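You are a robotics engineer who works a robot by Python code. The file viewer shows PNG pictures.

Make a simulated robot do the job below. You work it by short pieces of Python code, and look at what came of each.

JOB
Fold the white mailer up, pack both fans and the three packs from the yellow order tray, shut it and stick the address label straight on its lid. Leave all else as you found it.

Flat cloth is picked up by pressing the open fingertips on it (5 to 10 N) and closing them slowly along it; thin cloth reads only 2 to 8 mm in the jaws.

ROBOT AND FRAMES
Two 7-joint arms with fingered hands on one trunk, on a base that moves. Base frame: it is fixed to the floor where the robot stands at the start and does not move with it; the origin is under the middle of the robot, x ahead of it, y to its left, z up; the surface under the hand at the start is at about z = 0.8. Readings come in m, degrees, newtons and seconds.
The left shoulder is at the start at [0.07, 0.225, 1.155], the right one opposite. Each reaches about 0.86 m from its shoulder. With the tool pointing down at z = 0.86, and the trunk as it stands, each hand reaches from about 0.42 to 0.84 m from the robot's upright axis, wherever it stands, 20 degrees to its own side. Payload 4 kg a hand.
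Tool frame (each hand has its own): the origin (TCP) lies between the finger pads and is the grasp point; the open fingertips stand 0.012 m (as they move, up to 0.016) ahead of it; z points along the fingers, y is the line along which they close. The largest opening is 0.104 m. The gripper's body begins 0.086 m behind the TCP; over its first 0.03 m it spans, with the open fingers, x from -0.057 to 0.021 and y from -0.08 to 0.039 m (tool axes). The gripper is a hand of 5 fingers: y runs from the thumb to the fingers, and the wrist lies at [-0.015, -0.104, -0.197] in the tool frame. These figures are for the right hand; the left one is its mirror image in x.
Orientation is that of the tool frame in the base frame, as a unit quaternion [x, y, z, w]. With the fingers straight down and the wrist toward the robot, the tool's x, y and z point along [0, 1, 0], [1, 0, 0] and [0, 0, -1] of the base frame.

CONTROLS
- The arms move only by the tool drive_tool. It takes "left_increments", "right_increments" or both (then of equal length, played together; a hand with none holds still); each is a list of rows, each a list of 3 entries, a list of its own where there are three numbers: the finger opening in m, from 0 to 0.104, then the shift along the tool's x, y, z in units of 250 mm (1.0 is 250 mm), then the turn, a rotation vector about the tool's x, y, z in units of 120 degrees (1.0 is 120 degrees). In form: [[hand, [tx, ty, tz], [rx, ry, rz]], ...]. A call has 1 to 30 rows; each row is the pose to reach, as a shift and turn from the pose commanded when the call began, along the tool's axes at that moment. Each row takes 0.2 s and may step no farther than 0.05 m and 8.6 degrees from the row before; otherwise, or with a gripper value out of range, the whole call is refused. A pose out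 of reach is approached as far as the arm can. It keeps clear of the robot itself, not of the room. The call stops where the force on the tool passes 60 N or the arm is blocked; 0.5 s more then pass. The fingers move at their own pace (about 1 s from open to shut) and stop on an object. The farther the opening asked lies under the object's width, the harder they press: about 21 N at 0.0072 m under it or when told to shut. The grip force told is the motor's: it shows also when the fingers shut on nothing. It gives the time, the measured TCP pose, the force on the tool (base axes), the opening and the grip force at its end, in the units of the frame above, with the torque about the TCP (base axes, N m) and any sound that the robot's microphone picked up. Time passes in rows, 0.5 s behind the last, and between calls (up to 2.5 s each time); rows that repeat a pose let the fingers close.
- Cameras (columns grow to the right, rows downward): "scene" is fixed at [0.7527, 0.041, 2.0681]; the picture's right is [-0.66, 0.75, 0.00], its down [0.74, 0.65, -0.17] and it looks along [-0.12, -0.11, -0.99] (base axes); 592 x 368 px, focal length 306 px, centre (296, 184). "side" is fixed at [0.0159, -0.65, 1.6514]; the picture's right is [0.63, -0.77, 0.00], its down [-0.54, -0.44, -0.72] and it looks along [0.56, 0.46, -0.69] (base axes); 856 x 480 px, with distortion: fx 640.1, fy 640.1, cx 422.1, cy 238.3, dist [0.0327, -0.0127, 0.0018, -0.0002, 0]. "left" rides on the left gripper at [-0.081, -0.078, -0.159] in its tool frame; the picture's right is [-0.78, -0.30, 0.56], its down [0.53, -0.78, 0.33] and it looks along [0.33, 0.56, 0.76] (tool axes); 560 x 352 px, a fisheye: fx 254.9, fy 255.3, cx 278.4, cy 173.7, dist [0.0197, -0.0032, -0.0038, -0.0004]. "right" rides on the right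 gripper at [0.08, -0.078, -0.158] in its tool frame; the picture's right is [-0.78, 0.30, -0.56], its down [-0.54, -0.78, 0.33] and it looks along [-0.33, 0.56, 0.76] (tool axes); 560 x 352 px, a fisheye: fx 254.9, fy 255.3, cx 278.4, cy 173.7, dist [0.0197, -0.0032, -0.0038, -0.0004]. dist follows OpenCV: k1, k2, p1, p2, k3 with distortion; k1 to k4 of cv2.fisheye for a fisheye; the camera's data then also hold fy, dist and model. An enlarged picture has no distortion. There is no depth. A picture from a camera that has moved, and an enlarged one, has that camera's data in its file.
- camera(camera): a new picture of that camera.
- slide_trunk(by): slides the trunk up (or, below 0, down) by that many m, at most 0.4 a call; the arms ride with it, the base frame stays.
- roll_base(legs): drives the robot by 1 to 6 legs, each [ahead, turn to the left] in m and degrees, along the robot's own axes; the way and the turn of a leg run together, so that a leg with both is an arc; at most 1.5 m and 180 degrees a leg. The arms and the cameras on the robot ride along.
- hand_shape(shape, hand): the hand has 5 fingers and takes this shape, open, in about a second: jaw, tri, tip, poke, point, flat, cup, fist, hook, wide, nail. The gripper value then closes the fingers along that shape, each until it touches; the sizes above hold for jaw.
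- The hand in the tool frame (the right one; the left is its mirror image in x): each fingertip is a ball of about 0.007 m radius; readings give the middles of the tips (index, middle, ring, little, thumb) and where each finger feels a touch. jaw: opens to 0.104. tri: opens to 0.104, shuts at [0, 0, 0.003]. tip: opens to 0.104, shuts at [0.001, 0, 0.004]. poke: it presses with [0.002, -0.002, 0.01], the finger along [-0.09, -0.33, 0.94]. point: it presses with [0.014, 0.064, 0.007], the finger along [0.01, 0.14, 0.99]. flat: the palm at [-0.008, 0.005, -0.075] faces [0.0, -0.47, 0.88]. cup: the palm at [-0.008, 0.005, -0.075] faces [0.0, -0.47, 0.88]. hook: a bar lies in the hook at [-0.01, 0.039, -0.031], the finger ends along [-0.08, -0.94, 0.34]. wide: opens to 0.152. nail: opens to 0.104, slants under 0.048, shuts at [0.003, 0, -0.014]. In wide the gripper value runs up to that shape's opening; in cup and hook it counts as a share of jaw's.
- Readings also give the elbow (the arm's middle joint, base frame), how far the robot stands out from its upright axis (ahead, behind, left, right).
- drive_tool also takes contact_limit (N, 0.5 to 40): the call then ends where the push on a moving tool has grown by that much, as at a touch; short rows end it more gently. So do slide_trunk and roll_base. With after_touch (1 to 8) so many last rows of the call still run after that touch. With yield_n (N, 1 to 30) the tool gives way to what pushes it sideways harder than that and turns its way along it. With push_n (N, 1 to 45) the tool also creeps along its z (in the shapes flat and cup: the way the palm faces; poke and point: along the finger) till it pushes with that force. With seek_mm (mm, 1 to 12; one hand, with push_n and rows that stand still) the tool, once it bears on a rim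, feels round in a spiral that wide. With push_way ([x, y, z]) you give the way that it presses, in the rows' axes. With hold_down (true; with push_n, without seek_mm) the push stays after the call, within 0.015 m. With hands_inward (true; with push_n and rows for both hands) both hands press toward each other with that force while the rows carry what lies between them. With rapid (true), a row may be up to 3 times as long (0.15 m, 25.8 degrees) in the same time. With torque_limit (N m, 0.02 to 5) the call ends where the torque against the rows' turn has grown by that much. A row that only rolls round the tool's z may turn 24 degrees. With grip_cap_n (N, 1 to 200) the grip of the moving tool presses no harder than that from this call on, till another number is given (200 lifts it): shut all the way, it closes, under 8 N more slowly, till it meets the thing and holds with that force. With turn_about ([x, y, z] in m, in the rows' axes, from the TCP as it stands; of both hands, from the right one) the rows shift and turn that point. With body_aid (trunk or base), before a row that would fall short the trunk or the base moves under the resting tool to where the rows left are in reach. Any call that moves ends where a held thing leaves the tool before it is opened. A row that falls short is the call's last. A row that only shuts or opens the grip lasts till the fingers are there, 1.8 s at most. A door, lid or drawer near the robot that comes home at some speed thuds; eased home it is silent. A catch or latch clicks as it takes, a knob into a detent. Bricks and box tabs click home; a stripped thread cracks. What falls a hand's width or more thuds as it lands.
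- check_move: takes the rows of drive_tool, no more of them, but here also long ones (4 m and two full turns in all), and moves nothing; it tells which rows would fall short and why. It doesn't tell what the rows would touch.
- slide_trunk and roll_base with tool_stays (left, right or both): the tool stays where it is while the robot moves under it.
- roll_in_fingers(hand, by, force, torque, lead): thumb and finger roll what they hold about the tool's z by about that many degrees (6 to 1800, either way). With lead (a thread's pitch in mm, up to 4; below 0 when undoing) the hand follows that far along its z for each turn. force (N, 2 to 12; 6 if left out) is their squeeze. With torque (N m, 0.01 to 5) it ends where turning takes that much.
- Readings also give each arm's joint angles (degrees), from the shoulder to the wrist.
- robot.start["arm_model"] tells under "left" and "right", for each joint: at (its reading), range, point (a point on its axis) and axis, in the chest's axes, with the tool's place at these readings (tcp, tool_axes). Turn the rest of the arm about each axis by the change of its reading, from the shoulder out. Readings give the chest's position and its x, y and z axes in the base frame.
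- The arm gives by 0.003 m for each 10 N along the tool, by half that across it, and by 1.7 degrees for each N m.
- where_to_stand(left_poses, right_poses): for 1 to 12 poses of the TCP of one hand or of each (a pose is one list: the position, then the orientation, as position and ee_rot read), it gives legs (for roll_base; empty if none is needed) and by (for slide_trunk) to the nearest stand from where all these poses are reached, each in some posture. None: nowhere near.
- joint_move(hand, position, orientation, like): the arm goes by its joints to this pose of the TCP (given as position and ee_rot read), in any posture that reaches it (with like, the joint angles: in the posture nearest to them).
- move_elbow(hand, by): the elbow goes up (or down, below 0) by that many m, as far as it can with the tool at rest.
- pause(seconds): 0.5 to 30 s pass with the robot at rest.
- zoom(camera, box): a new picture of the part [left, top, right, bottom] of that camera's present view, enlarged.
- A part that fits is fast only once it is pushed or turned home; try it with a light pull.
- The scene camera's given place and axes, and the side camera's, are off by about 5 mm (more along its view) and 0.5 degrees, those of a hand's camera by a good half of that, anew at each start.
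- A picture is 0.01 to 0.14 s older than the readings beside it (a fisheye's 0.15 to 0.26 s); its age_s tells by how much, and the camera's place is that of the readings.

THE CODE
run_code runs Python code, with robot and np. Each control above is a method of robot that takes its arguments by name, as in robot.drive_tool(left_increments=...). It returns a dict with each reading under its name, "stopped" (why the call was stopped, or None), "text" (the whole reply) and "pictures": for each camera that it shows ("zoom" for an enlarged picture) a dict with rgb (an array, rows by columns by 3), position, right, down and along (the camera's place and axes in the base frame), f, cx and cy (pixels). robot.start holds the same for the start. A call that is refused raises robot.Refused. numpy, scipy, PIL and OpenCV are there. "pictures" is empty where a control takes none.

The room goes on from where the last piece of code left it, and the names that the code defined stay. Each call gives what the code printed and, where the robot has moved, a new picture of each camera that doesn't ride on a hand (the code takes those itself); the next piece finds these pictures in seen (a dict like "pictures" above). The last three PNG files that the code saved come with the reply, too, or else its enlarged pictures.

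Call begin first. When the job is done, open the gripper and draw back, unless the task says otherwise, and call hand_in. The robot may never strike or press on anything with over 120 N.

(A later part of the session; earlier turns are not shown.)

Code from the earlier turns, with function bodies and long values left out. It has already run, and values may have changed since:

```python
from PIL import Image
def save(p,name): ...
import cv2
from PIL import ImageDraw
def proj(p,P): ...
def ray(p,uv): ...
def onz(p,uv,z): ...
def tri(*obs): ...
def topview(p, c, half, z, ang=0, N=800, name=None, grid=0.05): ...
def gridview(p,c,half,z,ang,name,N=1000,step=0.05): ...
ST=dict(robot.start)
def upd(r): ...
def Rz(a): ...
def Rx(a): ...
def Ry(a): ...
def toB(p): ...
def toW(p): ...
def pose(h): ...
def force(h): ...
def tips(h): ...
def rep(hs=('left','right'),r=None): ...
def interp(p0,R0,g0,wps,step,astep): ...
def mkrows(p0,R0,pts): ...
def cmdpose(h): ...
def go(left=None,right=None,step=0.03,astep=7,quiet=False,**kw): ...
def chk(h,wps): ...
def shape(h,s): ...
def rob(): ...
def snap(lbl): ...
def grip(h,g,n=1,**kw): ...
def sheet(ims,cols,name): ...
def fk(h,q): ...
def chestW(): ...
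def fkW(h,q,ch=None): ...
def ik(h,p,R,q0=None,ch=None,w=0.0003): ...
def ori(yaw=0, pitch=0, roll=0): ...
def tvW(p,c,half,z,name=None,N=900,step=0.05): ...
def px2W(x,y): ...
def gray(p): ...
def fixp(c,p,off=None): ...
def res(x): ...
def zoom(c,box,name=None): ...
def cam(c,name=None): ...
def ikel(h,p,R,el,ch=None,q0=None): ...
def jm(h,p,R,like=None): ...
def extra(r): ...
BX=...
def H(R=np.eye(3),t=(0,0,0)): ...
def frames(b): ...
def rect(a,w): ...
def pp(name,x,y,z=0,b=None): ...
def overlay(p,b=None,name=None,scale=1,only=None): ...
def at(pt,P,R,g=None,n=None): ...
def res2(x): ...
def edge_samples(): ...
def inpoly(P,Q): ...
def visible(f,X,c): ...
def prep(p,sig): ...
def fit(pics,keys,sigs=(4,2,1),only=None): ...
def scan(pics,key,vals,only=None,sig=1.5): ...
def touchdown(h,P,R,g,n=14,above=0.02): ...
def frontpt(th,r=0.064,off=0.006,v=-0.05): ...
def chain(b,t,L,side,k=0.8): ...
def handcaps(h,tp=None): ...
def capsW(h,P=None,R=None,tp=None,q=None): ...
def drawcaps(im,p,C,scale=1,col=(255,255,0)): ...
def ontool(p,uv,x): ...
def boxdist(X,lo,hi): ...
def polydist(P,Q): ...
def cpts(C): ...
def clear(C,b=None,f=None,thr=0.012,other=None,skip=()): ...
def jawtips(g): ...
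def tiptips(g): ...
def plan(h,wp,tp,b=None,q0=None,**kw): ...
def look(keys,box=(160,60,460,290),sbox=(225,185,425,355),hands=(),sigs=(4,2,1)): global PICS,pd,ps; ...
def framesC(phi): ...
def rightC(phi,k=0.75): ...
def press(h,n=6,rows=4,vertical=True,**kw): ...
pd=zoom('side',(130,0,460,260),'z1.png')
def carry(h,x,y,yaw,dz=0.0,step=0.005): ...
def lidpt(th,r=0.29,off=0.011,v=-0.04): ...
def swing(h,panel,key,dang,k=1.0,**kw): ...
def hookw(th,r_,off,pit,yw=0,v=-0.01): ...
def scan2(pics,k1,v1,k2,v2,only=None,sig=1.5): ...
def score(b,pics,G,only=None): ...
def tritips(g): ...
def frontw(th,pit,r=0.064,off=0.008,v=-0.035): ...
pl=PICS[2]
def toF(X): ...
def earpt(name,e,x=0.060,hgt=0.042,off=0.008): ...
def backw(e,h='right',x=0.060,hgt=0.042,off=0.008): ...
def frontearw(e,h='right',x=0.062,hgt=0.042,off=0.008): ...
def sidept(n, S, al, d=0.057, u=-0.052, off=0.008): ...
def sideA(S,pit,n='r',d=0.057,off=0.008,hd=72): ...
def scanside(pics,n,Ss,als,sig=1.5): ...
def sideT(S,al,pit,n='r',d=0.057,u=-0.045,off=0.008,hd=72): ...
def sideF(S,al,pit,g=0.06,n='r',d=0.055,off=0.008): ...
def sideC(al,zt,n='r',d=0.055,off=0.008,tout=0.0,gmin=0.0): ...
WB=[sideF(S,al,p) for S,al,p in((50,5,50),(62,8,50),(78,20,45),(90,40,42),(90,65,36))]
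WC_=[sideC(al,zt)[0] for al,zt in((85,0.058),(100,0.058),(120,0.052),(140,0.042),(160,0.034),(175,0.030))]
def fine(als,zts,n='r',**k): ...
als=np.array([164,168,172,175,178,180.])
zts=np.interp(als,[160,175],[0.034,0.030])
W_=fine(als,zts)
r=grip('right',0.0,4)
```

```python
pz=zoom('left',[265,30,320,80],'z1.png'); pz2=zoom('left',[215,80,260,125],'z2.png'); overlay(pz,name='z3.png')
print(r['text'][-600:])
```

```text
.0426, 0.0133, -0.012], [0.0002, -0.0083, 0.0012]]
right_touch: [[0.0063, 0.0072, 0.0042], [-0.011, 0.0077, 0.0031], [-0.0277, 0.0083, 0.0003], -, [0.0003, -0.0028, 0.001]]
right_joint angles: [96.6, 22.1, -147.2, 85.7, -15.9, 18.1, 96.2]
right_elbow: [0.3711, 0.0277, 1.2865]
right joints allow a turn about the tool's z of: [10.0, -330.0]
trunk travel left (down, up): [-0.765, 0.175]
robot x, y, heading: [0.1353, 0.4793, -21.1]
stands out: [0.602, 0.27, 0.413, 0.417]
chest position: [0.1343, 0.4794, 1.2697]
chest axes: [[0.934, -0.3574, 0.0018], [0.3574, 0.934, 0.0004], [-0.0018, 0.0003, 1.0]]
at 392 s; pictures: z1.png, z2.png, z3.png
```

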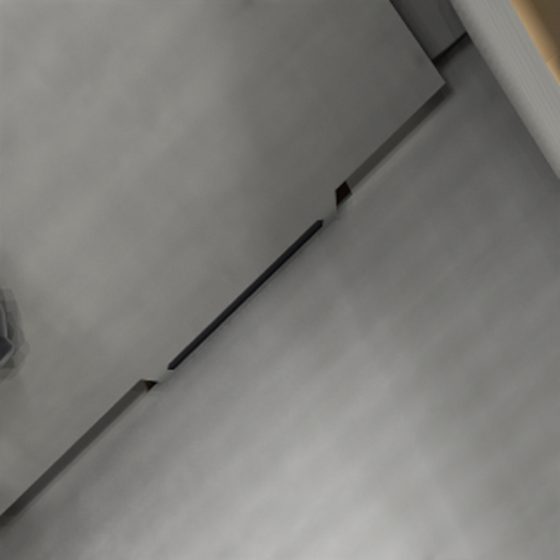

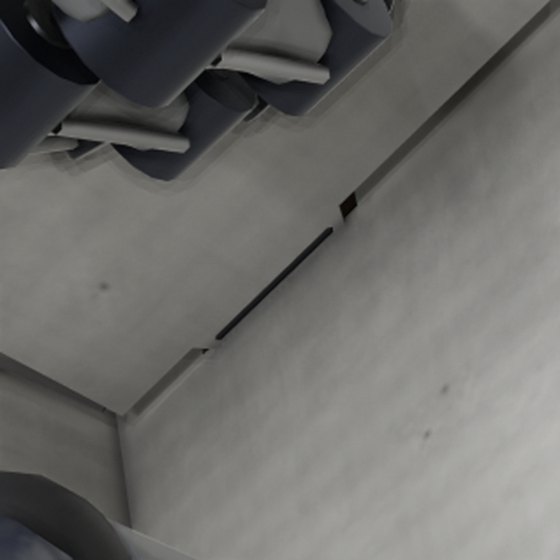

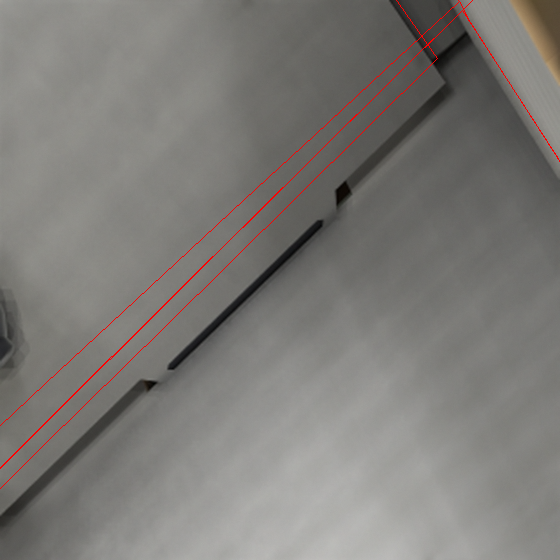

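```python
for uv in((170,368),(321,223),(443,86)): print(toF(toW(onz(pz,uv,0.8035))))
for uv in((219,337),(331,231)): print(toF(toW(onz(pz2,uv,0.8035))))
print(toF(tips('right')))
r=grip('right',0.0,5,grip_cap_n=35); print(extra(r)); rep('right')
pz=zoom('left',[265,30,320,80],'z1.png')
```

```text
[-0.0308 -0.1136  0.0005]
[-0.0557 -0.1134  0.0005]
[-0.0754 -0.1162  0.0005]
[ 0.0552 -0.1139  0.0005]
[ 0.0308 -0.1134  0.0005]
[[-0.0182 -0.111   0.0265]
 [ 0.0003 -0.1114  0.0288]
 [ 0.0156 -0.1101  0.0317]
 [ 0.0313 -0.1085  0.0426]
 [-0.0115 -0.1313  0.0318]]
left_mean force: [0.41, 0.29, 14.06] | left_still pressing with: 15 | left_touch: [[-0.012, 0.0382, 0.0115], -, -, -, [-0.0033, -0.0411, 0.0126]] | right_mean force: [-0.91, -2.89, 4.24] | right_touch: [[0.0059, 0.0078, 0.0036], [-0.011, 0.0083, 0.0018], [-0.0271, 0.0072, -0.0004], -, [0.0001, -0.0034, 0.0022]]
right p [-0.0926 -0.126   0.0349] z [-0.01 -0.11 -0.99] y [ 0.12  0.99 -0.11] F [ 0.8 -2.6  5. ] w 0.0138 gf 20.9 q [96.6, 22.1, -147.2, 85.6, -15.9, 18.2, 96.2]
at 393 s; pictures: scene, side, z1.png
```

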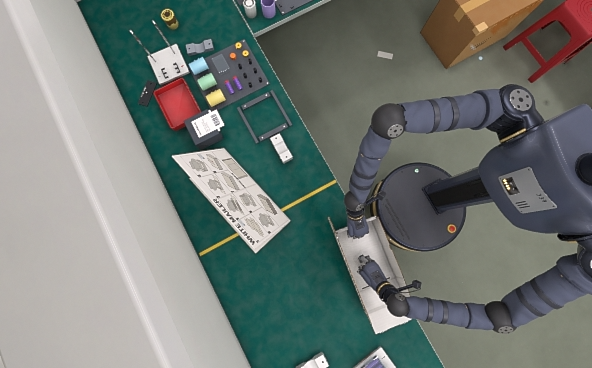

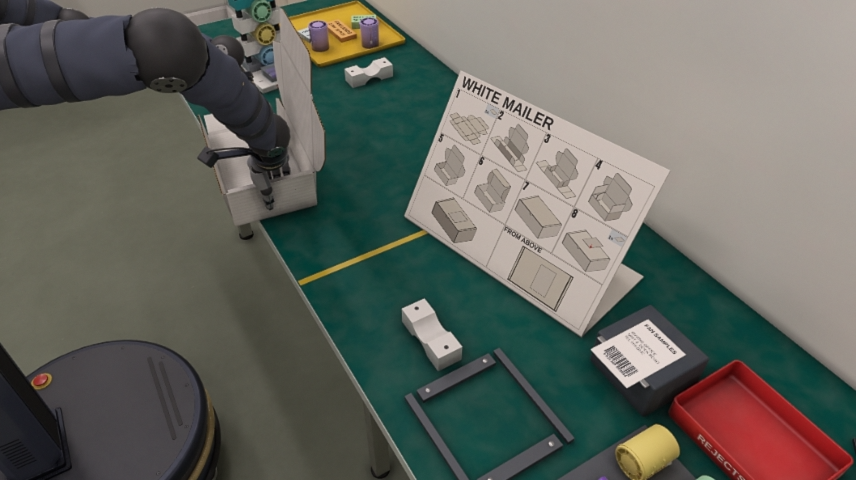

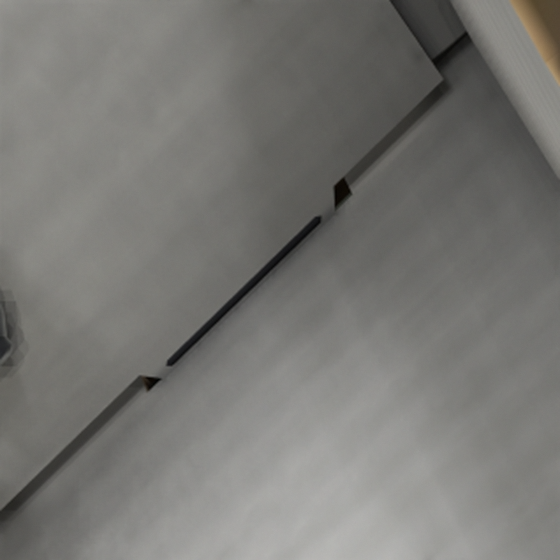

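```python
r=grip('right',0.025,4); print(extra(r)); rep('right')
pz=zoom('left',[265,30,320,80],'z1.png'); zoom('left',[170,0,340,130],'z2.png'); zoom('right',[130,130,350,352],'z3.png')
print(toF(tips('right')))
```

```text
left_mean force: [-0.36, 0.44, 14.34] | left_still pressing with: 15 | left_touch: [[-0.012, 0.0397, 0.0117], -, -, -, [-0.0028, -0.0409, 0.0123]] | right_mean force: [0.08, 0.05, 0.45]
right p [-0.0912 -0.1268  0.0365] z [-0.01 -0.11 -0.99] y [ 0.12  0.99 -0.11] F [-0.  -0.5 -0.2] w 0.025 gf 0.1 q [96.5, 22.2, -147.1, 85.6, -15.9, 18.2, 96.1]
[[-0.0157 -0.1042  0.028 ]
 [ 0.0005 -0.1055  0.0271]
 [ 0.0173 -0.1035  0.0316]
 [ 0.0323 -0.1006  0.0429]
 [-0.0095 -0.1438  0.0318]]
at 395 s; pictures: scene, side, z1.png, z2.png, z3.png
```

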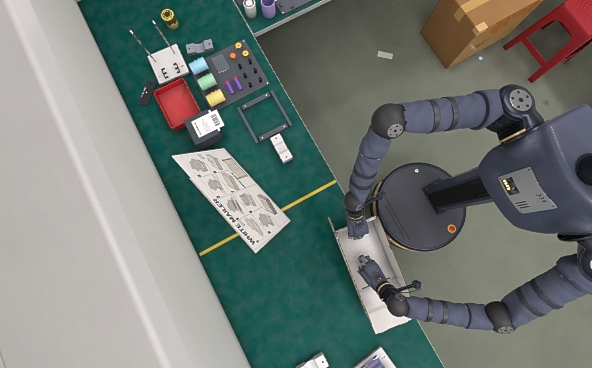

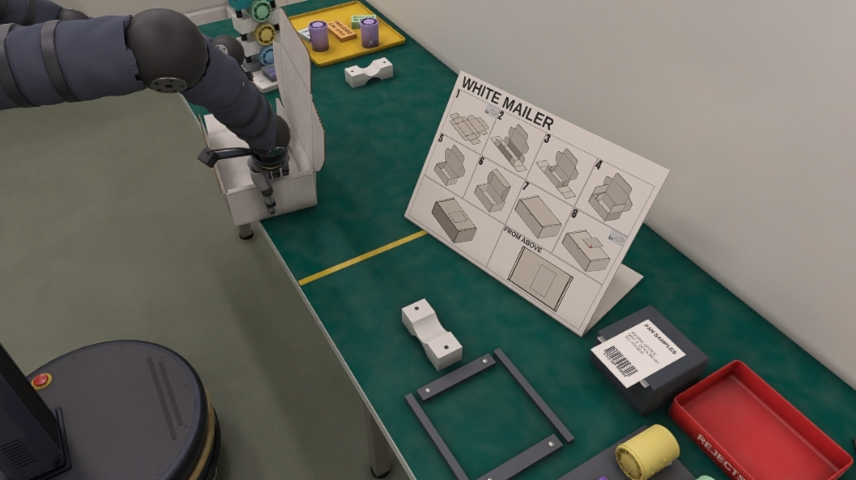

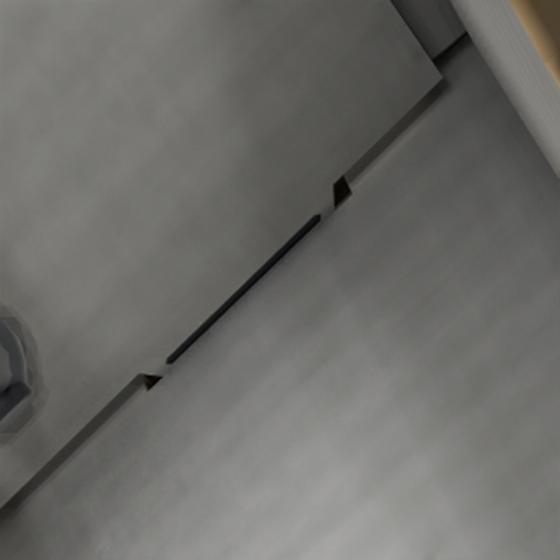

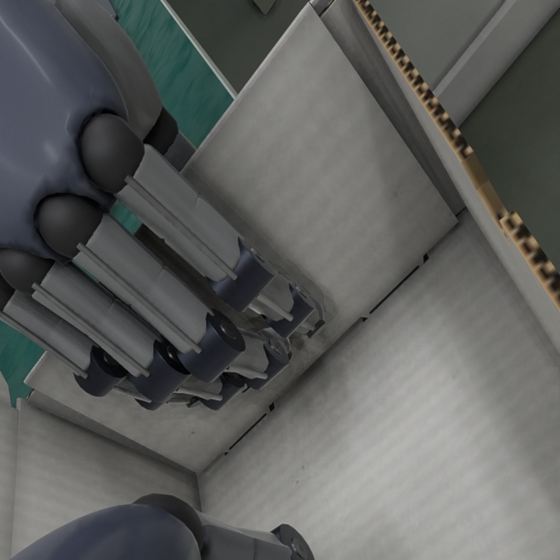

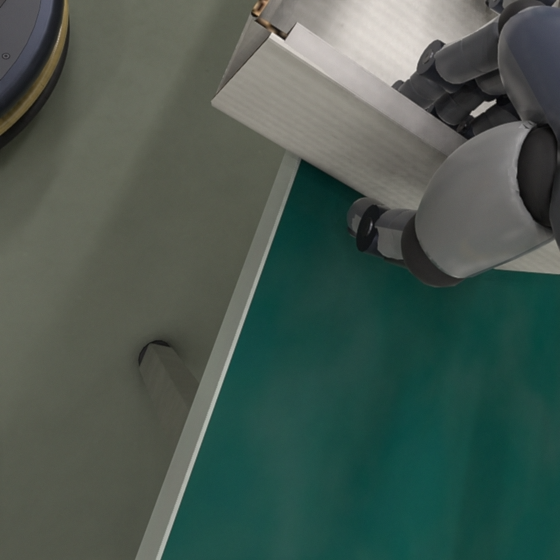

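```python
print([k for k in ST if not k.startswith(('left_','right_'))])
P,R=pose('right'); go(right=[(P+[0,0.002,0.0],R,0.035,2),(P+[0,0.002,0.09],R,0.035)],step=0.012)
zoom('left',[170,0,340,130],'z1.png')
CR=np.array([[-0.78,0.30,-0.56],[-0.54,-0.78,0.33],[-0.33,0.56,0.76]]); CP=np.array([0.08,-0.078,-0.158])
tgt=pp('floor',-0.05,-0.12,-0.003); print(tgt)
for hd,pit,P in ((30,75,(-0.17,-0.22,-0.02)),(40,80,(-0.18,-0.24,-0.03)),(20,70,(-0.18,-0.24,-0.05))):
    R=ori(hd,pit); c=np.array(P)+R@CP; d=tgt-c; print(c.round(3),np.degrees(np.arccos(d@(R@CR[2])/np.linalg.norm(d))),(CR@R.T@d).round(3)); plan('right',(np.array(P),R),jawtips(0.0),thr=0.03)
```

```text
['stopped', 'text', 'time_s', 'trunk travel left (down, up)', 'robot x, y, heading', 'stands out', 'chest position', 'chest axes', 'pictures', 'arm_model', "right joints allow a turn about the tool's z of", "left joints allow a turn about the tool's z of", 'right hand out of reach, approached as far as the arm can', 'stopped in row 15 (left hand)']
  > left_still pressing with: 15 | left_touch: [[-0.0119, 0.0388, 0.0133], -, -, -, [-0.0032, -0.0413, 0.0113]]
right p [-0.0942 -0.124   0.1251] z [-0.01 -0.11 -0.99] y [ 0.12  0.99 -0.11] F [ 0.3 -0.6 -0.4] w 0.0351 gf 0.0 q [109.5, 25.1, -146.9, 94.9, -23.7, 22.1, 108.6]
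[-0.1306 -0.1181 -0.    ]
[-0.36  -0.237 -0.054] 19.146790655382272 [-0.087 -0.009  0.249]
right [-0.17 -0.22 -0.02] q [  41.   30. -143.   58.  -79. -109.  169.]  {'f2-table': 26}
[-0.361 -0.287 -0.079] 18.935262851584334 [-0.097 -0.001  0.281]
right [-0.18 -0.24 -0.03] q [  38.   32. -140.   54.  -90. -109.  169.] ('ERR', np.float64(0.0165), np.float64(7.1)) {}
[-0.372 -0.225 -0.069] 23.019945071305074 [-0.092 -0.057  0.251]
right [-0.18 -0.24 -0.05] q [  37.   29. -142.   58.  -70. -108.  166.]  {}
at 398 s; pictures: scene, side, z1.png
```

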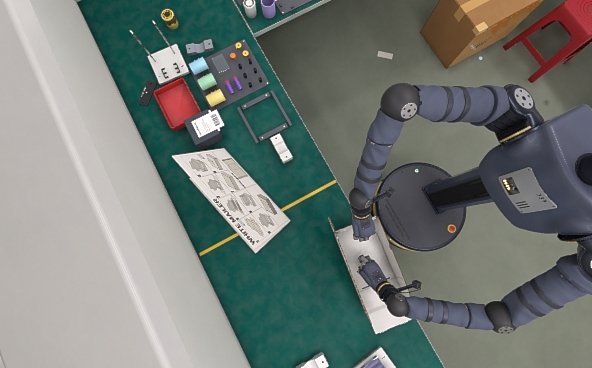

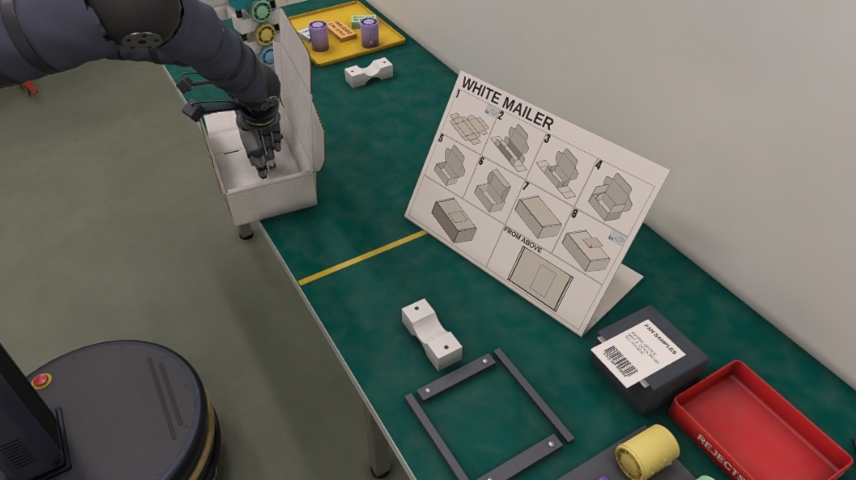

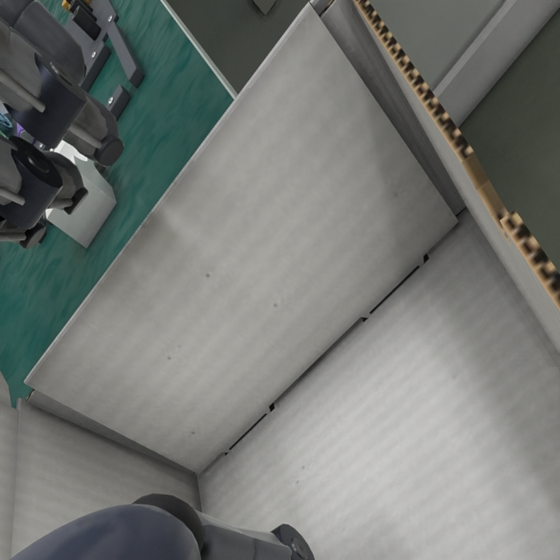

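```python
go(right=[((-0.14,-0.25,0.17),ori(60,15),0.02),((-0.22,-0.28,0.12),ori(55,30),0.02)],step=0.025)
Rb=ori(55,55); Pb=np.array([-0.21,-0.19,-0.10])
print(chk('right',[((-0.24,-0.24,0.0),ori(55,45)),(Pb,Rb)]).split('\n')[0]); plan('right',(Pb,Rb),jawtips(0.02),thr=0.04)
go(right=[((-0.24,-0.24,0.0),ori(55,45),None),(Pb,Rb,None)],step=0.02)
def zoomat(c,X,half,name=None):
    p=cam(c); uv=proj(p,toB(X))[0]; print('px',uv.round()); Hh,Ww=p['rgb'].shape[:2]
    u=np.clip(uv[0],half,Ww-half); v=np.clip(uv[1],half,Hh-half)
    return zoom(c,[u-half,v-half,u+half,v+half],name)
pz=zoomat('right',tgt,30,'z1.png'); cam('right','z2.png')
```

```text
> left_still pressing with: 15 | left_touch: [[-0.0118, 0.0392, 0.0118], -, -, -, [-0.0034, -0.0408, 0.0123]]
right p [-0.2177 -0.2792  0.1196] z [ 0.29  0.41 -0.86] y [0.49 0.71 0.5 ] F [0.7 0.6 0. ] w 0.0191 gf 0.0 q [71.8, 88.4, -119.2, 114.8, 19.0, 24.5, 35.7]
every row is in reach
right [-0.21 -0.19 -0.1 ] q [ 24.  39. -99.  51.  43.  72.   8.]  {}
  > left_still pressing with: 15 | left_touch: [[-0.0128, 0.0389, 0.0122], -, -, -, [-0.0026, -0.0414, 0.0118]]
right p [-0.2124 -0.191  -0.1019] z [ 0.47  0.67 -0.58] y [0.33 0.48 0.81] F [-0.6  0.2  0.6] w 0.0191 gf 0.0 q [29.5, 37.9, -111.0, 51.1, 52.2, 75.1, 4.3]
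px [316. 128.]
at 403 s; pictures: scene, side, z1.png, z2.png
```

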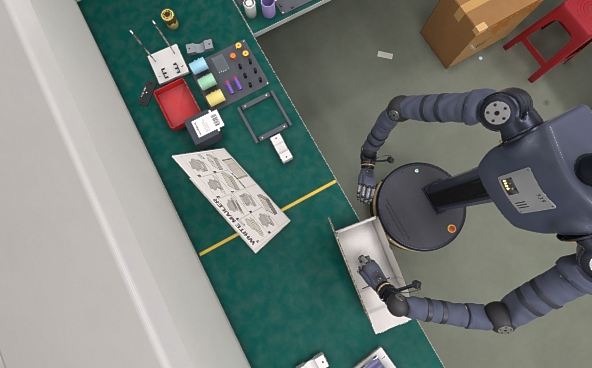

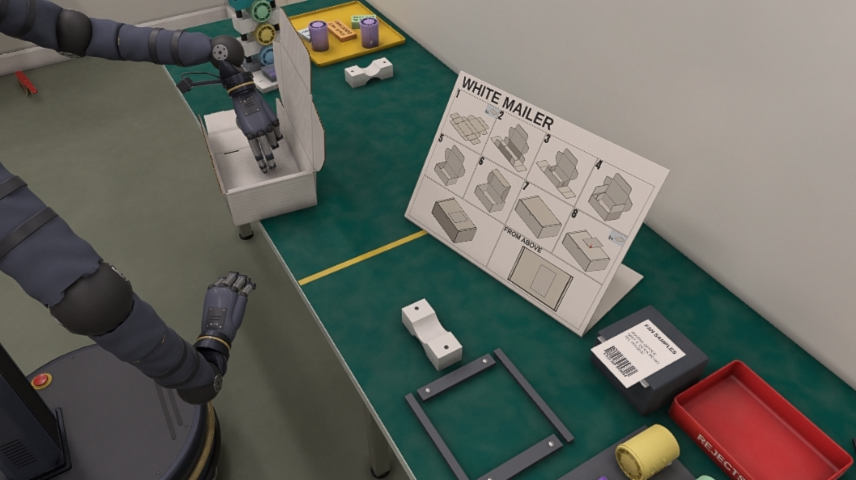

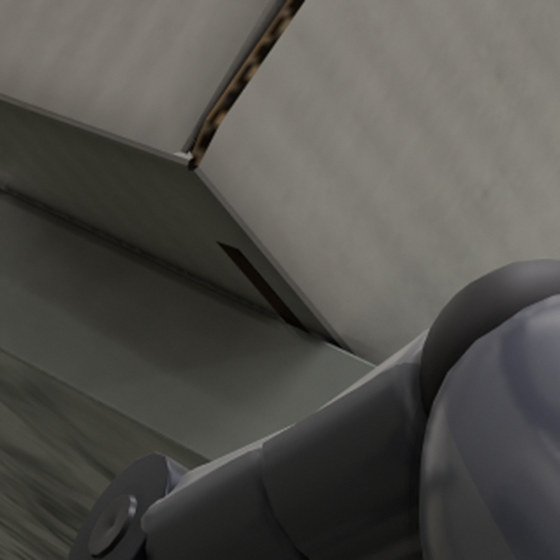

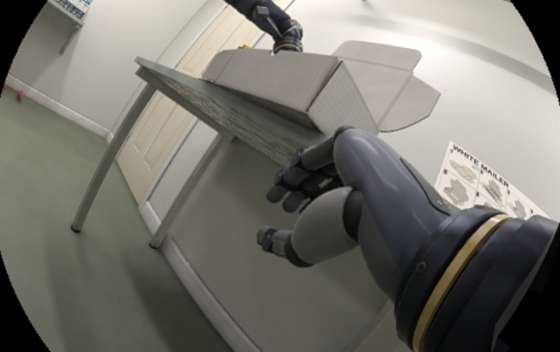

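```python
pn=cam('left'); print(toW(pn['position']),toW(pl['position']))
def floorview(p,c,hu,hv,z,px=0.0002):
    T=frames(BX)['floor']; U,V=np.meshgrid(np.arange(hu,-hu,-px)+c[0],np.arange(hv,-hv,-px)+c[1],indexing='ij')
    X=np.stack([U,V,np.full_like(U,z)],-1)@T[:3,:3].T+T[:3,3]
    uv=proj(p,toB(X.reshape(-1,3))).reshape(*U.shape,2).astype(np.float32)-0.5
    im=Image.fromarray(cv2.remap(np.asarray(p['rgb']).astype(np.uint8),uv[...,0],uv[...,1],cv2.INTER_CUBIC)); d=ImageDraw.Draw(im)
    for v in np.arange(-0.14,0.141,0.005):
        x=(c[1]+hv-v)/px
        if 0<x<im.width: d.line([(x,0),(x,10)],fill=(255,0,0)); d.line([(x,im.height/2-5),(x,im.height/2+5)],fill=(255,0,0)); d.text((x-10,12+10*(int(round(v*200))%2)),'%d'%round(v*1000),fill=(255,0,0))
    return im
pz=zoom('left',[200,10,340,130])
sheet([floorview(p,(0,-0.118),0.09,0.02,0) for p in(pl,pn,pz)],3,'z1.png')
```

```text
[-0.1385  0.1322  0.1605] [-0.1392  0.1304  0.1611]
at 403 s; pictures: z1.png
```

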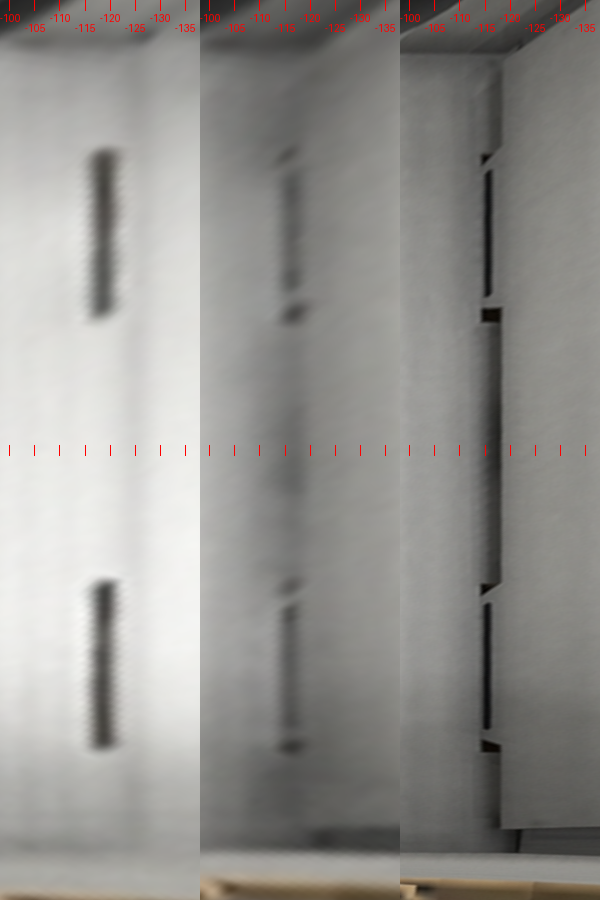

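```python
go(right=[((-0.24,-0.24,0.0),ori(55,45),0.05),((-0.21,-0.26,0.12),ori(60,25),0.05)],step=0.025,quiet=True)
BX['y']+=0.0015
R=ori(BX['yaw']+90,5); FT=np.array([-0.011,0.032,0.004]); X=pp('floor',0.0,-0.1205,0.083+0.007)
go(right=[at(FT,X+[0,-0.02,0.05],R,0.05),at(FT,X+[0,0,0.012],R,0.05)],step=0.02)
print(toF(tips('right')))
go(right=[at(FT,X+[0,0,-0.004],R,0.05)],step=0.002,contact_limit=3); print(toF(tips('right')))
r=press('right',12,8); print(toF(tips('right')))
pz=zoom('left',[200,10,340,130],'z2.png'); floorview(pz,(0,-0.118),0.09,0.02,0).save('z1.png'); zoom('right',[130,130,350,352],'z3.png')
```

```text
> left_still pressing with: 15 | left_touch: [[-0.0126, 0.0386, 0.0119], -, -, -, [-0.0032, -0.0418, 0.0123]]
right p [-0.0965 -0.1539  0.1097] z [ 0.02  0.09 -1.  ] y [0.12 0.99 0.09] F [ 0.1 -0.4 -1. ] w 0.0501 gf 0.2 q [93.5, 44.6, -127.1, 93.6, -36.7, 29.2, 103.1]
[[-0.018  -0.1209  0.1056]
 [-0.0009 -0.1209  0.1062]
 [ 0.0158 -0.1202  0.1104]
 [ 0.0311 -0.1188  0.1224]
 [-0.012  -0.1848  0.1006]]
  > left_still pressing with: 15 | left_touch: [[-0.0115, 0.0391, 0.0116], -, -, -, [-0.0026, -0.0429, 0.0118]] | right_touch: [-, [-0.007, 0.0304, 0.0122], -, -, -] | stopped in row 10 (right hand): the force on the tool changed by as much as was asked; the commanded pose now lies on the row's line, as far along as the tool got
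  STOPPED stopped in row 10 (right hand): the force on the tool changed by as much as was asked; the commanded pose now lies on the row's line, as far along as the tool got
right p [-0.0979 -0.1541  0.0951] z [ 0.01  0.09 -1.  ] y [0.12 0.99 0.09] F [ 1.3 -0.  -0.1] w 0.0496 gf 0.0 q [91.2, 43.8, -126.5, 91.9, -36.3, 29.2, 101.9]
[[-0.0193 -0.1212  0.0909]
 [-0.0022 -0.1212  0.0914]
 [ 0.0145 -0.1205  0.0954]
 [ 0.0299 -0.119   0.1072]
 [-0.0133 -0.1851  0.0862]]
 press left_mean force: [0.45, 0.5, 14.8] | left_still pressing with: 15 | left_touch: [[-0.0117, 0.0388, 0.0123], -, -, -, [-0.0035, -0.0419, 0.0113]] | right_mean force: [-0.8, -0.62, 9.99] | right_still pressing with: 12 | right_touch: [-, [-0.0082, 0.0313, 0.0118], -, -, -] None
right p [-0.0964 -0.1537  0.0936] z [ 0.02  0.1  -0.99] y [0.12 0.99 0.1 ] F [-1.1 -2.  12.7] w 0.0492 gf 0.1 q [90.2, 44.1, -125.5, 91.5, -35.9, 29.1, 100.7]
[[-0.0179 -0.1207  0.0898]
 [-0.0008 -0.1207  0.0904]
 [ 0.0159 -0.1201  0.0945]
 [ 0.0312 -0.1188  0.1065]
 [-0.0118 -0.1845  0.0842]]
at 414 s; pictures: scene, side, z2.png, z1.png, z3.png
```

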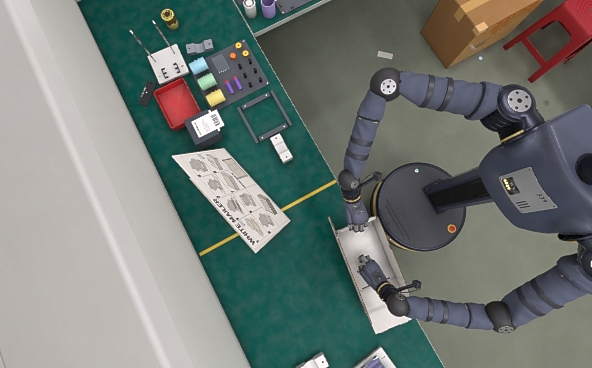

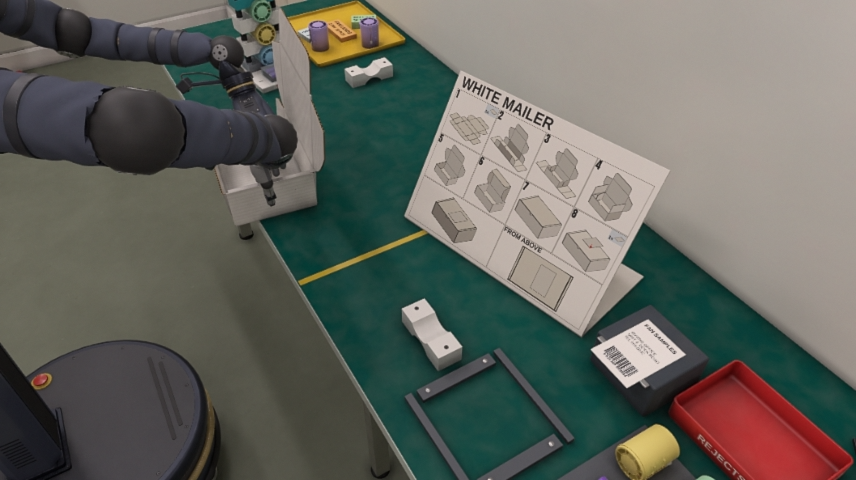

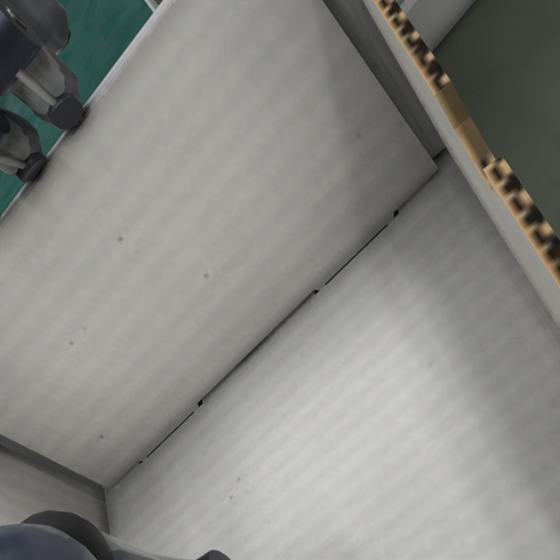

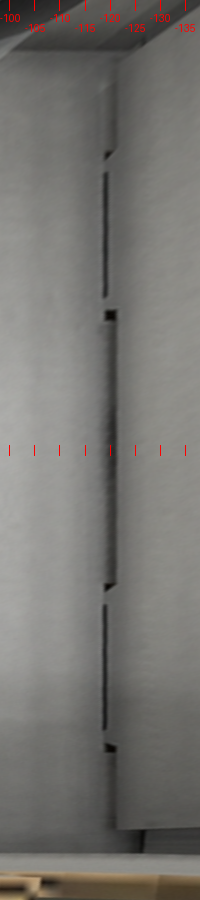

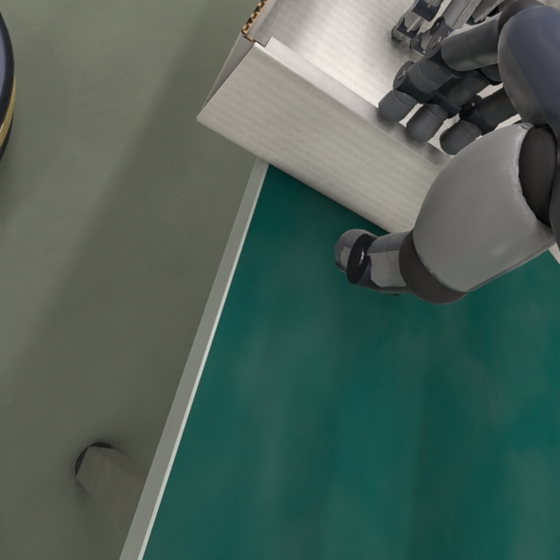

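```python
P,R=pose('right'); go(right=[(P+[0,0,0.02],R,0.04)],step=0.01,quiet=True)
R=ori(BX['yaw']+90,0); X=pp('floor',-0.012,-0.1225,0.058)
go(right=[(X+[0,0,0.055],R,0.04),(X,R,0.04)],step=0.012,quiet=True)
r=grip('right',0.0,5,grip_cap_n=12); rep('right')
press('left',2,6)
piv=pp('floor',0.005,0.05,0); P,R=cmdpose('right')
go(right=[(piv+Rz(a)@(P-piv),Rz(a)@R,0.0) for a in(3,6,9,13)],step=0.005)
c=piv+Rz(13)@(np.array([BX['x'],BX['y'],0.003])-piv); BX.update(x=c[0],y=c[1],yaw=BX['yaw']+13,B=85,F=84,eFr=90,eBr=90)
look(['x','y','yaw','B','F'],box=(130,20,400,270),hands=('left','right'))
```

```text
right p [-0.095  -0.123   0.0606] z [ 0. -0. -1.] y [ 0.11  0.99 -0.  ] F [0.9 2.7 0.2] w 0.0028 gf 11.8 q [91.1, 34.1, -131.6, 88.8, -39.2, 23.6, 108.9]
 press left_mean force: [0.32, -0.34, 4.85] | left_still pressing with: 2 | left_touch: [[-0.0129, 0.0403, 0.0119], -, -, -, -] | right_mean force: [0.84, 2.74, 1.41] | right_touch: [[0.0071, 0.0054, 0.0043], [-0.0105, 0.0037, 0.0039], [-0.0276, 0.0041, 0.0011], [-0.043, 0.0049, -0.0121], [0.0003, -0.0054, 0.0037]] None
left p [-0.0476  0.0508  0.0162] z [ 0.1  -0.01 -0.99] y [-0.04 -1.    0.01] F [-0.1 -1.   3.7] w 0.0607 gf 0.0 q [42.6, 22.1, -54.3, 70.7, 76.3, -62.7, -66.5]
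  > left_still pressing with: 2 | left_touch: [[-0.0124, 0.0392, 0.0112], -, -, -, -] | right_touch: [[0.0072, 0.0052, 0.003], [-0.0106, 0.004, 0.004], [-0.0266, 0.0025, -0.0002], -, [0.001, -0.0049, 0.0029]]
right p [-0.0559 -0.1303  0.0612] z [-0. -0. -1.] y [-0.11  0.99 -0.  ] F [-3.   0.1  1.9] w 0.0037 gf 11.8 q [84.8, 30.2, -122.2, 71.8, -36.2, 43.0, 93.0]
{'x': -0.0476, 'y': -0.0096, 'yaw': 1.7, 'B': 85.8, 'F': 85.5} 922
at 423 s; pictures: scene, side, z1.png
```

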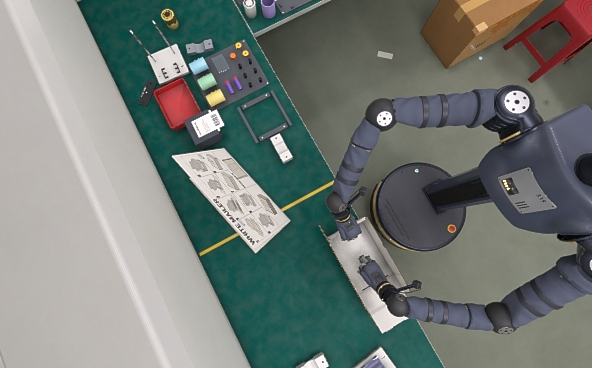

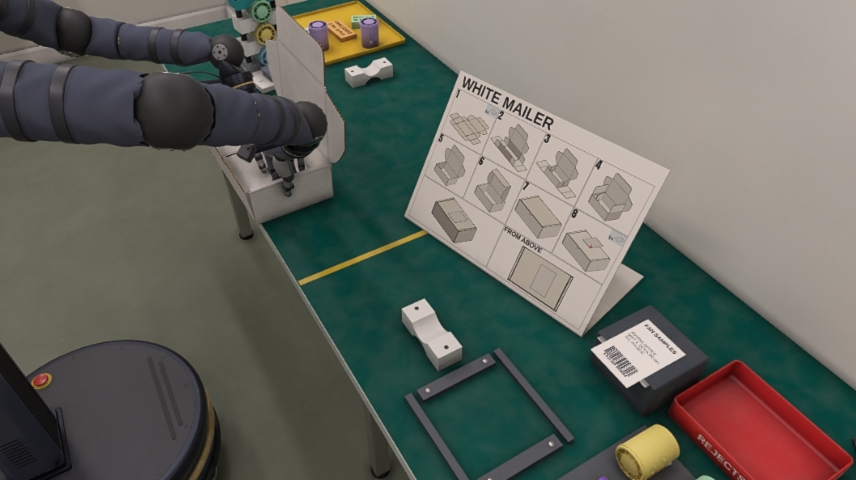

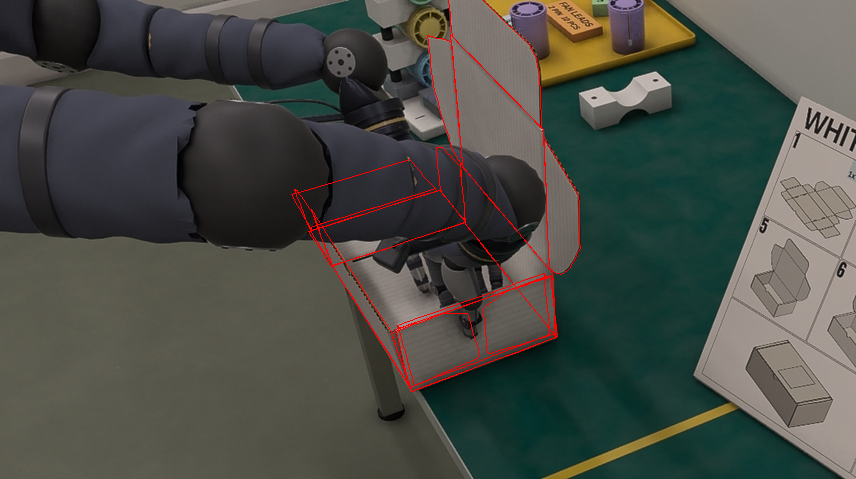

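```python
P,R=pose('left'); go(left=[(P+[0,0.01,0.11],R,0.04)],step=0.02,quiet=True)
R=ori(BX['yaw']-10,5); X=pp('F',0.058,-0.085,-0.0015)
plan('left',(X,R),tritips(0.03),other=capsW('right'),thr=0.03)
go(left=[(X+[0,0,0.06],R,0.035)],step=0.025,quiet=True); go(left=[(X,R,0.035)],step=0.012,quiet=True)
r=grip('left',0.0,5,grip_cap_n=10); print(extra(r))
def carry2(x,y,yaw,dz=0.0,step=0.005):
    c=np.array([BX['x'],BX['y'],0]); dR=Rz(yaw-BX['yaw']); W={}
    for h in('left','right'):
        P,R=cmdpose(h); W[h]=[(np.array([x,y,dz])+dR@(P-c),dR@R,None,8)]
    r=go(**W,step=step,astep=2); BX.update(x=x,y=y,yaw=yaw); return r
carry2(-0.068,-0.02,5.0,dz=0.001)
look(['x','y','yaw','B','F'],box=(130,20,400,270),hands=('left','right'))
```

```text
left [-0.138  0.073  0.061] q [  0.   7. -27. 117.  -8. -75.  21.]  {'f2-F': 3, 'f0-F': 12, 'th-F': 12, 'f2-eFl': 12, 'f3-F': 13, 'f1-F': 15, 'f3-eFl': 16}
left_mean force: [0.62, -0.36, 0.09] | left_touch: [[-0.0104, 0.003, 0.0041], [0.0071, -0.0005, 0.0041], -, -, [-0.0004, -0.0022, 0.0025]] | right_mean force: [-2.05, -0.12, 2.61] | right_touch: [[0.0072, 0.0048, 0.0047], [-0.0117, 0.0045, 0.0043], [-0.0272, 0.0022, -0.0004], -, [0.0001, -0.0056, 0.0028]]
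  > left_touch: [[-0.0103, 0.0031, 0.0045], [0.007, -0.0002, 0.0046], -, -, [0.0007, -0.001, 0.0026]] | right_touch: [[0.0073, 0.0052, 0.0035], [-0.0111, 0.0041, 0.0055], [-0.0276, 0.0025, 0.0], -, [0.0006, -0.0049, 0.0036]]
left p [-0.1629  0.0585  0.0638] z [ 0.08 -0.   -1.  ] y [ 0.99 -0.1   0.08] F [ 0.2 -1.5  0.5] w 0.0002 gf 7.1 q [12.8, 23.4, -50.0, 120.1, -6.3, -81.7, 49.8]
right p [-0.0679 -0.1387  0.0605] z [-0.  0. -1.] y [-0.17  0.99  0.  ] F [0.2 0.9 0.6] w 0.0032 gf 12.0 q [85.0, 32.3, -122.1, 74.3, -37.1, 44.4, 90.3]
{'x': -0.068, 'y': -0.0181, 'yaw': 5.4, 'B': 85.8, 'F': 86.2} 1101
at 435 s; pictures: scene, side, z1.png
```

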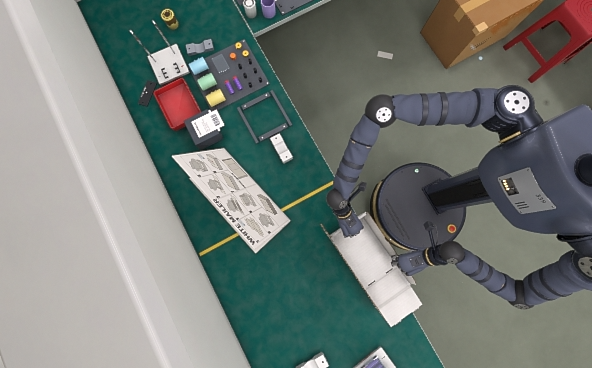

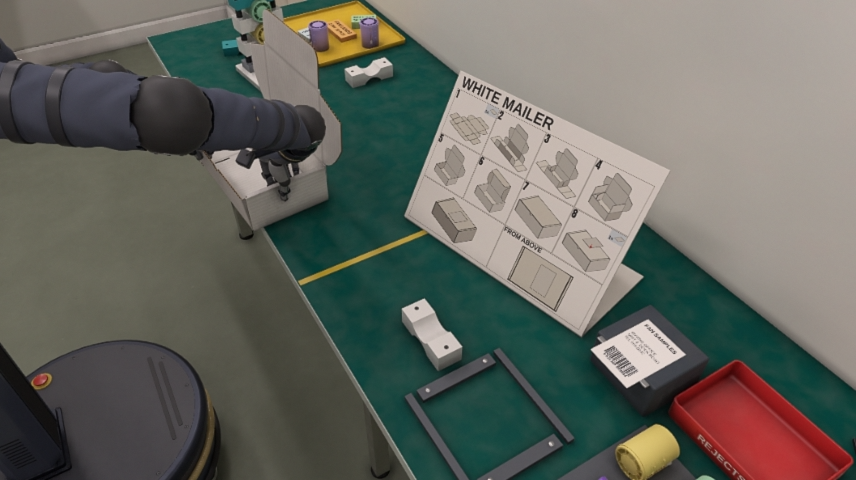

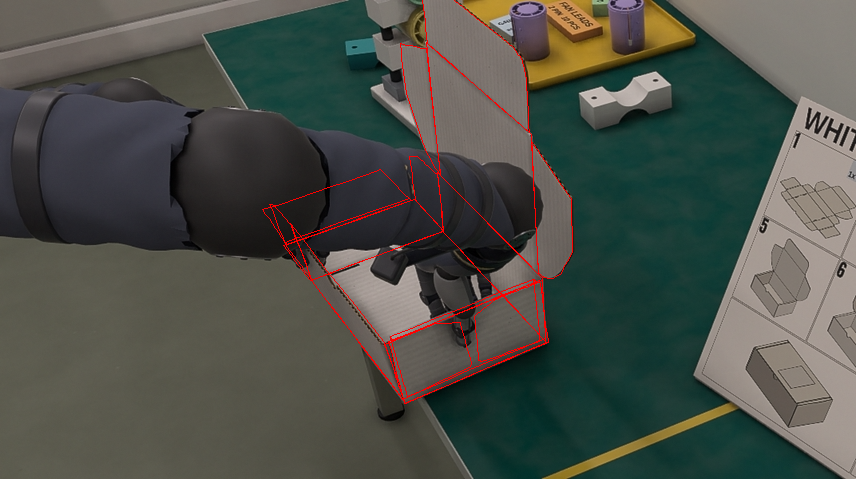

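```python
P,R=pose('right'); go(right=[(None,None,0.04,3),(P+[0,0,0.06],R,0.04),((-0.1,-0.17,0.2),ori(80),0.06)],step=0.02,quiet=True)
shape('right','tri')
jm('right',(-0.1,-0.17,0.2),ori(80),like=[50,40,-45,90,80,-70,-45])
Rr=ori(BX['yaw']+85,0,-4); Pr=pp('floor',0.008,-0.042,0.013)
plan('right',(Pr,Rr),tritips(0.06),skip=('floor','table'),thr=0.03,other=capsW('left'))
go(right=[(Pr+[0,0,0.11],Rr,0.06)],step=0.025,quiet=True)
touchdown('right',Pr,Rr,0.06,15)
P,R=pose('left'); go(left=[(None,None,0.04,3),(P+[0,0,0.06],R,0.04),((-0.17,0.2,0.17),ori(-15,5,-15),0.08)],step=0.02,quiet=True)
shape('left','tip')
look(['x','y','yaw','B','F'],box=(130,20,400,270),hands=('left','right'))
q=None; Cr=capsW('right'); TI=np.array([0.001,0.047,0.0035])
for e,x,off in((0,0.115,0.02),(0,0.06,0.02),(30,0.06,0.008),(60,0.06,0.008),(90,0.06,0.008),(120,0.062,0.008),(143,0.064,0.008)):
    q=plan('left',backw(e,'left',x=x,off=off),tiptips(0.08),{**BX,'eBl':e},q0=q,other=Cr,thr=0.02)
```

```text
left_touch: [[-0.0087, 0.0005, 0.0028], [0.0101, 0.0013, 0.0044], -, -, [0.0002, -0.002, 0.0028]] | right_touch: [-, [-0.0125, 0.0636, 0.012], -, -, -] None
right p [-0.1001 -0.1696  0.2027] z [ 0.    0.01 -1.  ] y [0.17 0.99 0.01] F [ 0.6 -0.1  2.8] w 0.0965 gf 0.1 q [44.2, 43.4, -38.8, 102.7, 84.7, -80.7, -38.6]
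right [-0.056 -0.059  0.016] q [ 41.  21. -52.  72.  73. -65. -63.]  {'th-Ir': 7, 'th-eFr': 13, 'th-eBr': 14, 'th-Ar': 14, 'th-Sr': 16, 'palm-L': 29}
  STOPPED stopped in row 2 (right hand): the force on the tool passed its limit at 66 N (the readings are from after the stop); the commanded pose is now the measured one
  STOPPED stopped in row 5 (right hand): the force on the tool passed its limit at 61 N (the readings are from after the stop); the commanded pose is now the measured one
 press left_mean force: [1.36, -3.77, -2.45] | left_touch: [[-0.0082, 0.0027, 0.0029], [0.0073, 0.0034, 0.0047], -, -, [-0.002, -0.0001, 0.0025]] | right_mean force: [-1.25, 7.55, 16.7] | right_still pressing with: 15 | right_touch: [[0.0059, 0.0371, 0.0112], -, -, -, -] | stops so far: 2, the hardest at 66 N None
right p [-0.0616 -0.0483  0.1689] z [ 0.07  0.14 -0.99] y [-0.06  0.99  0.14] F [-8.9  8.9 19.8] w 0.0608 gf 0.1 q [47.4, 25.0, -44.5, 86.7, 82.5, -76.3, -54.4]
{'x': -0.0563, 'y': -0.044, 'yaw': -10.5, 'B': 83.3, 'F': 85.5} 827
left [0.053 0.193 0.044] q [ 58.  16. -26.   7.  93. -70. -48.]  {'cuff-stand': -29, 'fore-stand': -16, 'palm-stand': -6, 'cam-stand': 0}
left [0.043 0.139 0.044] q [ 47.  17. -28.  33.  90. -65. -31.]  {'fore-stand': -9, 'cuff-stand': -6, 'f1-eBl': 10, 'f0-eBl': 13}
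left [0.001 0.146 0.049] q [ 38.  24. -28.  52.  90. -65. -24.]  {'f0-eBl': 1, 'f1-eBl': 14}
left [-0.021  0.141  0.052] q [ 41.  23. -31.  49.  90. -74. -32.]  {'f0-eBl': 1, 'fore-stand': 12, 'cuff-stand': 16}
left [-0.035  0.119  0.054] q [ 42.  22. -33.  51.  89. -77. -34.]  {'f0-eBl': 1, 'fore-stand': 17}
left [-0.04   0.087  0.054] q [ 40.  20. -34.  55.  88. -74. -30.]  {'f0-eBl': -1}
left [-0.033  0.062  0.052] q [ 42.  17. -35.  52.  87. -73. -30.]  {'f0-eBl': -5, 'f1-eBl': 16, 'palm-wl': 17, 'f2-wl': 18}
at 459 s; hardest force stop 66 N; pictures: scene, side, z1.png
```

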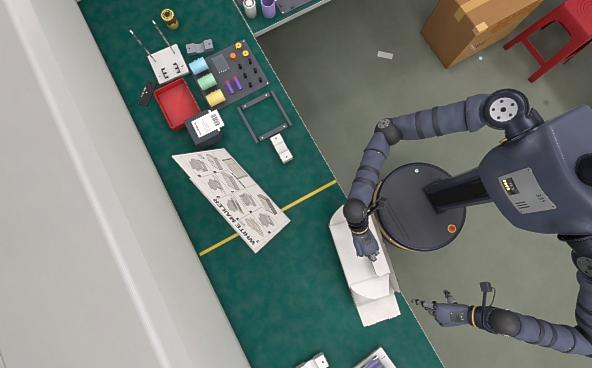

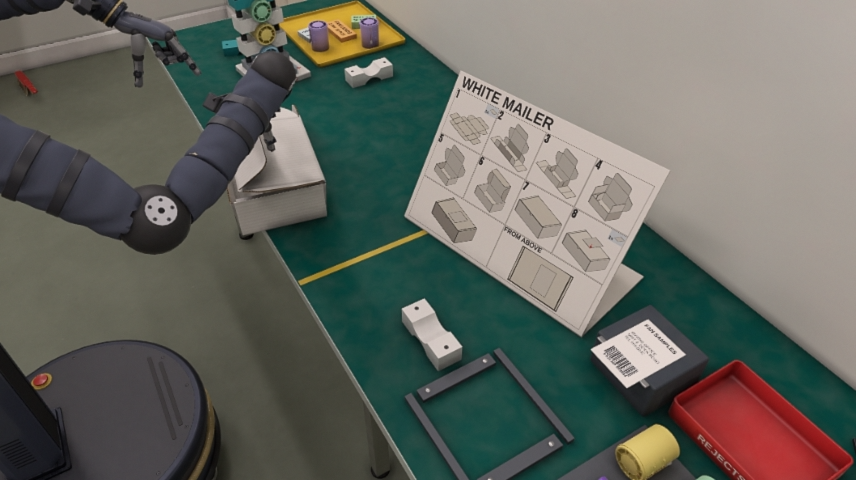

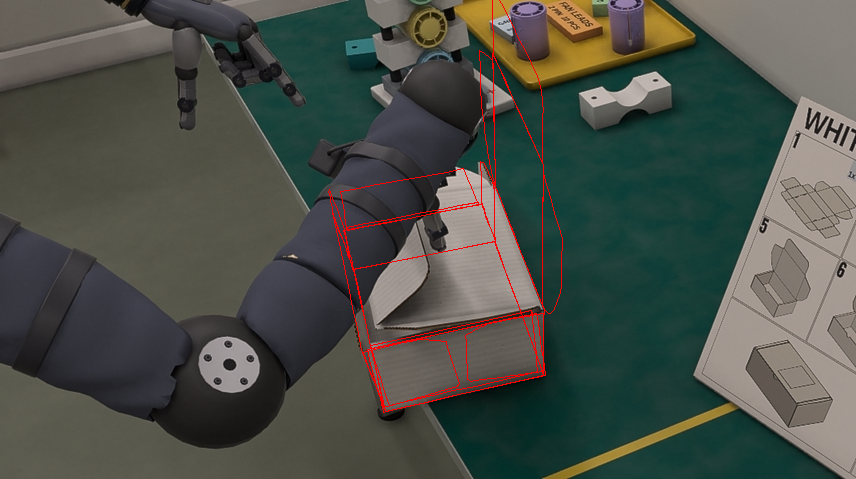

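```python
rep(); print(tips('right'))
cam('left','z1.png'); cam('right','z2.png'); zoom('side',[200,80,360,250],'z3.png')
```

```text
left p [-0.1684  0.1987  0.1701] z [ 0.01 -0.26 -0.96] y [ 0.97 -0.24  0.07] F [-0.4 -0.3 -0.5] w 0.0977 gf 0.1 q [4.0, 56.3, -16.4, 132.3, 47.2, -62.2, 36.3]
right p [-0.06   -0.0551  0.1436] z [ 0.07  0.11 -0.99] y [-0.05  0.99  0.1 ] F [-4.1  2.   4.4] w 0.0595 gf 0.1 q [46.1, 25.0, -45.6, 85.1, 80.5, -75.2, -55.8]
[[-0.0695 -0.0177  0.1428]
 [-0.0534 -0.0175  0.1446]
 [-0.0388 -0.0664  0.1992]
 [-0.0269 -0.0681  0.207 ]
 [-0.0573 -0.0924  0.1368]]
at 459 s; pictures: z1.png, z2.png, z3.png
```

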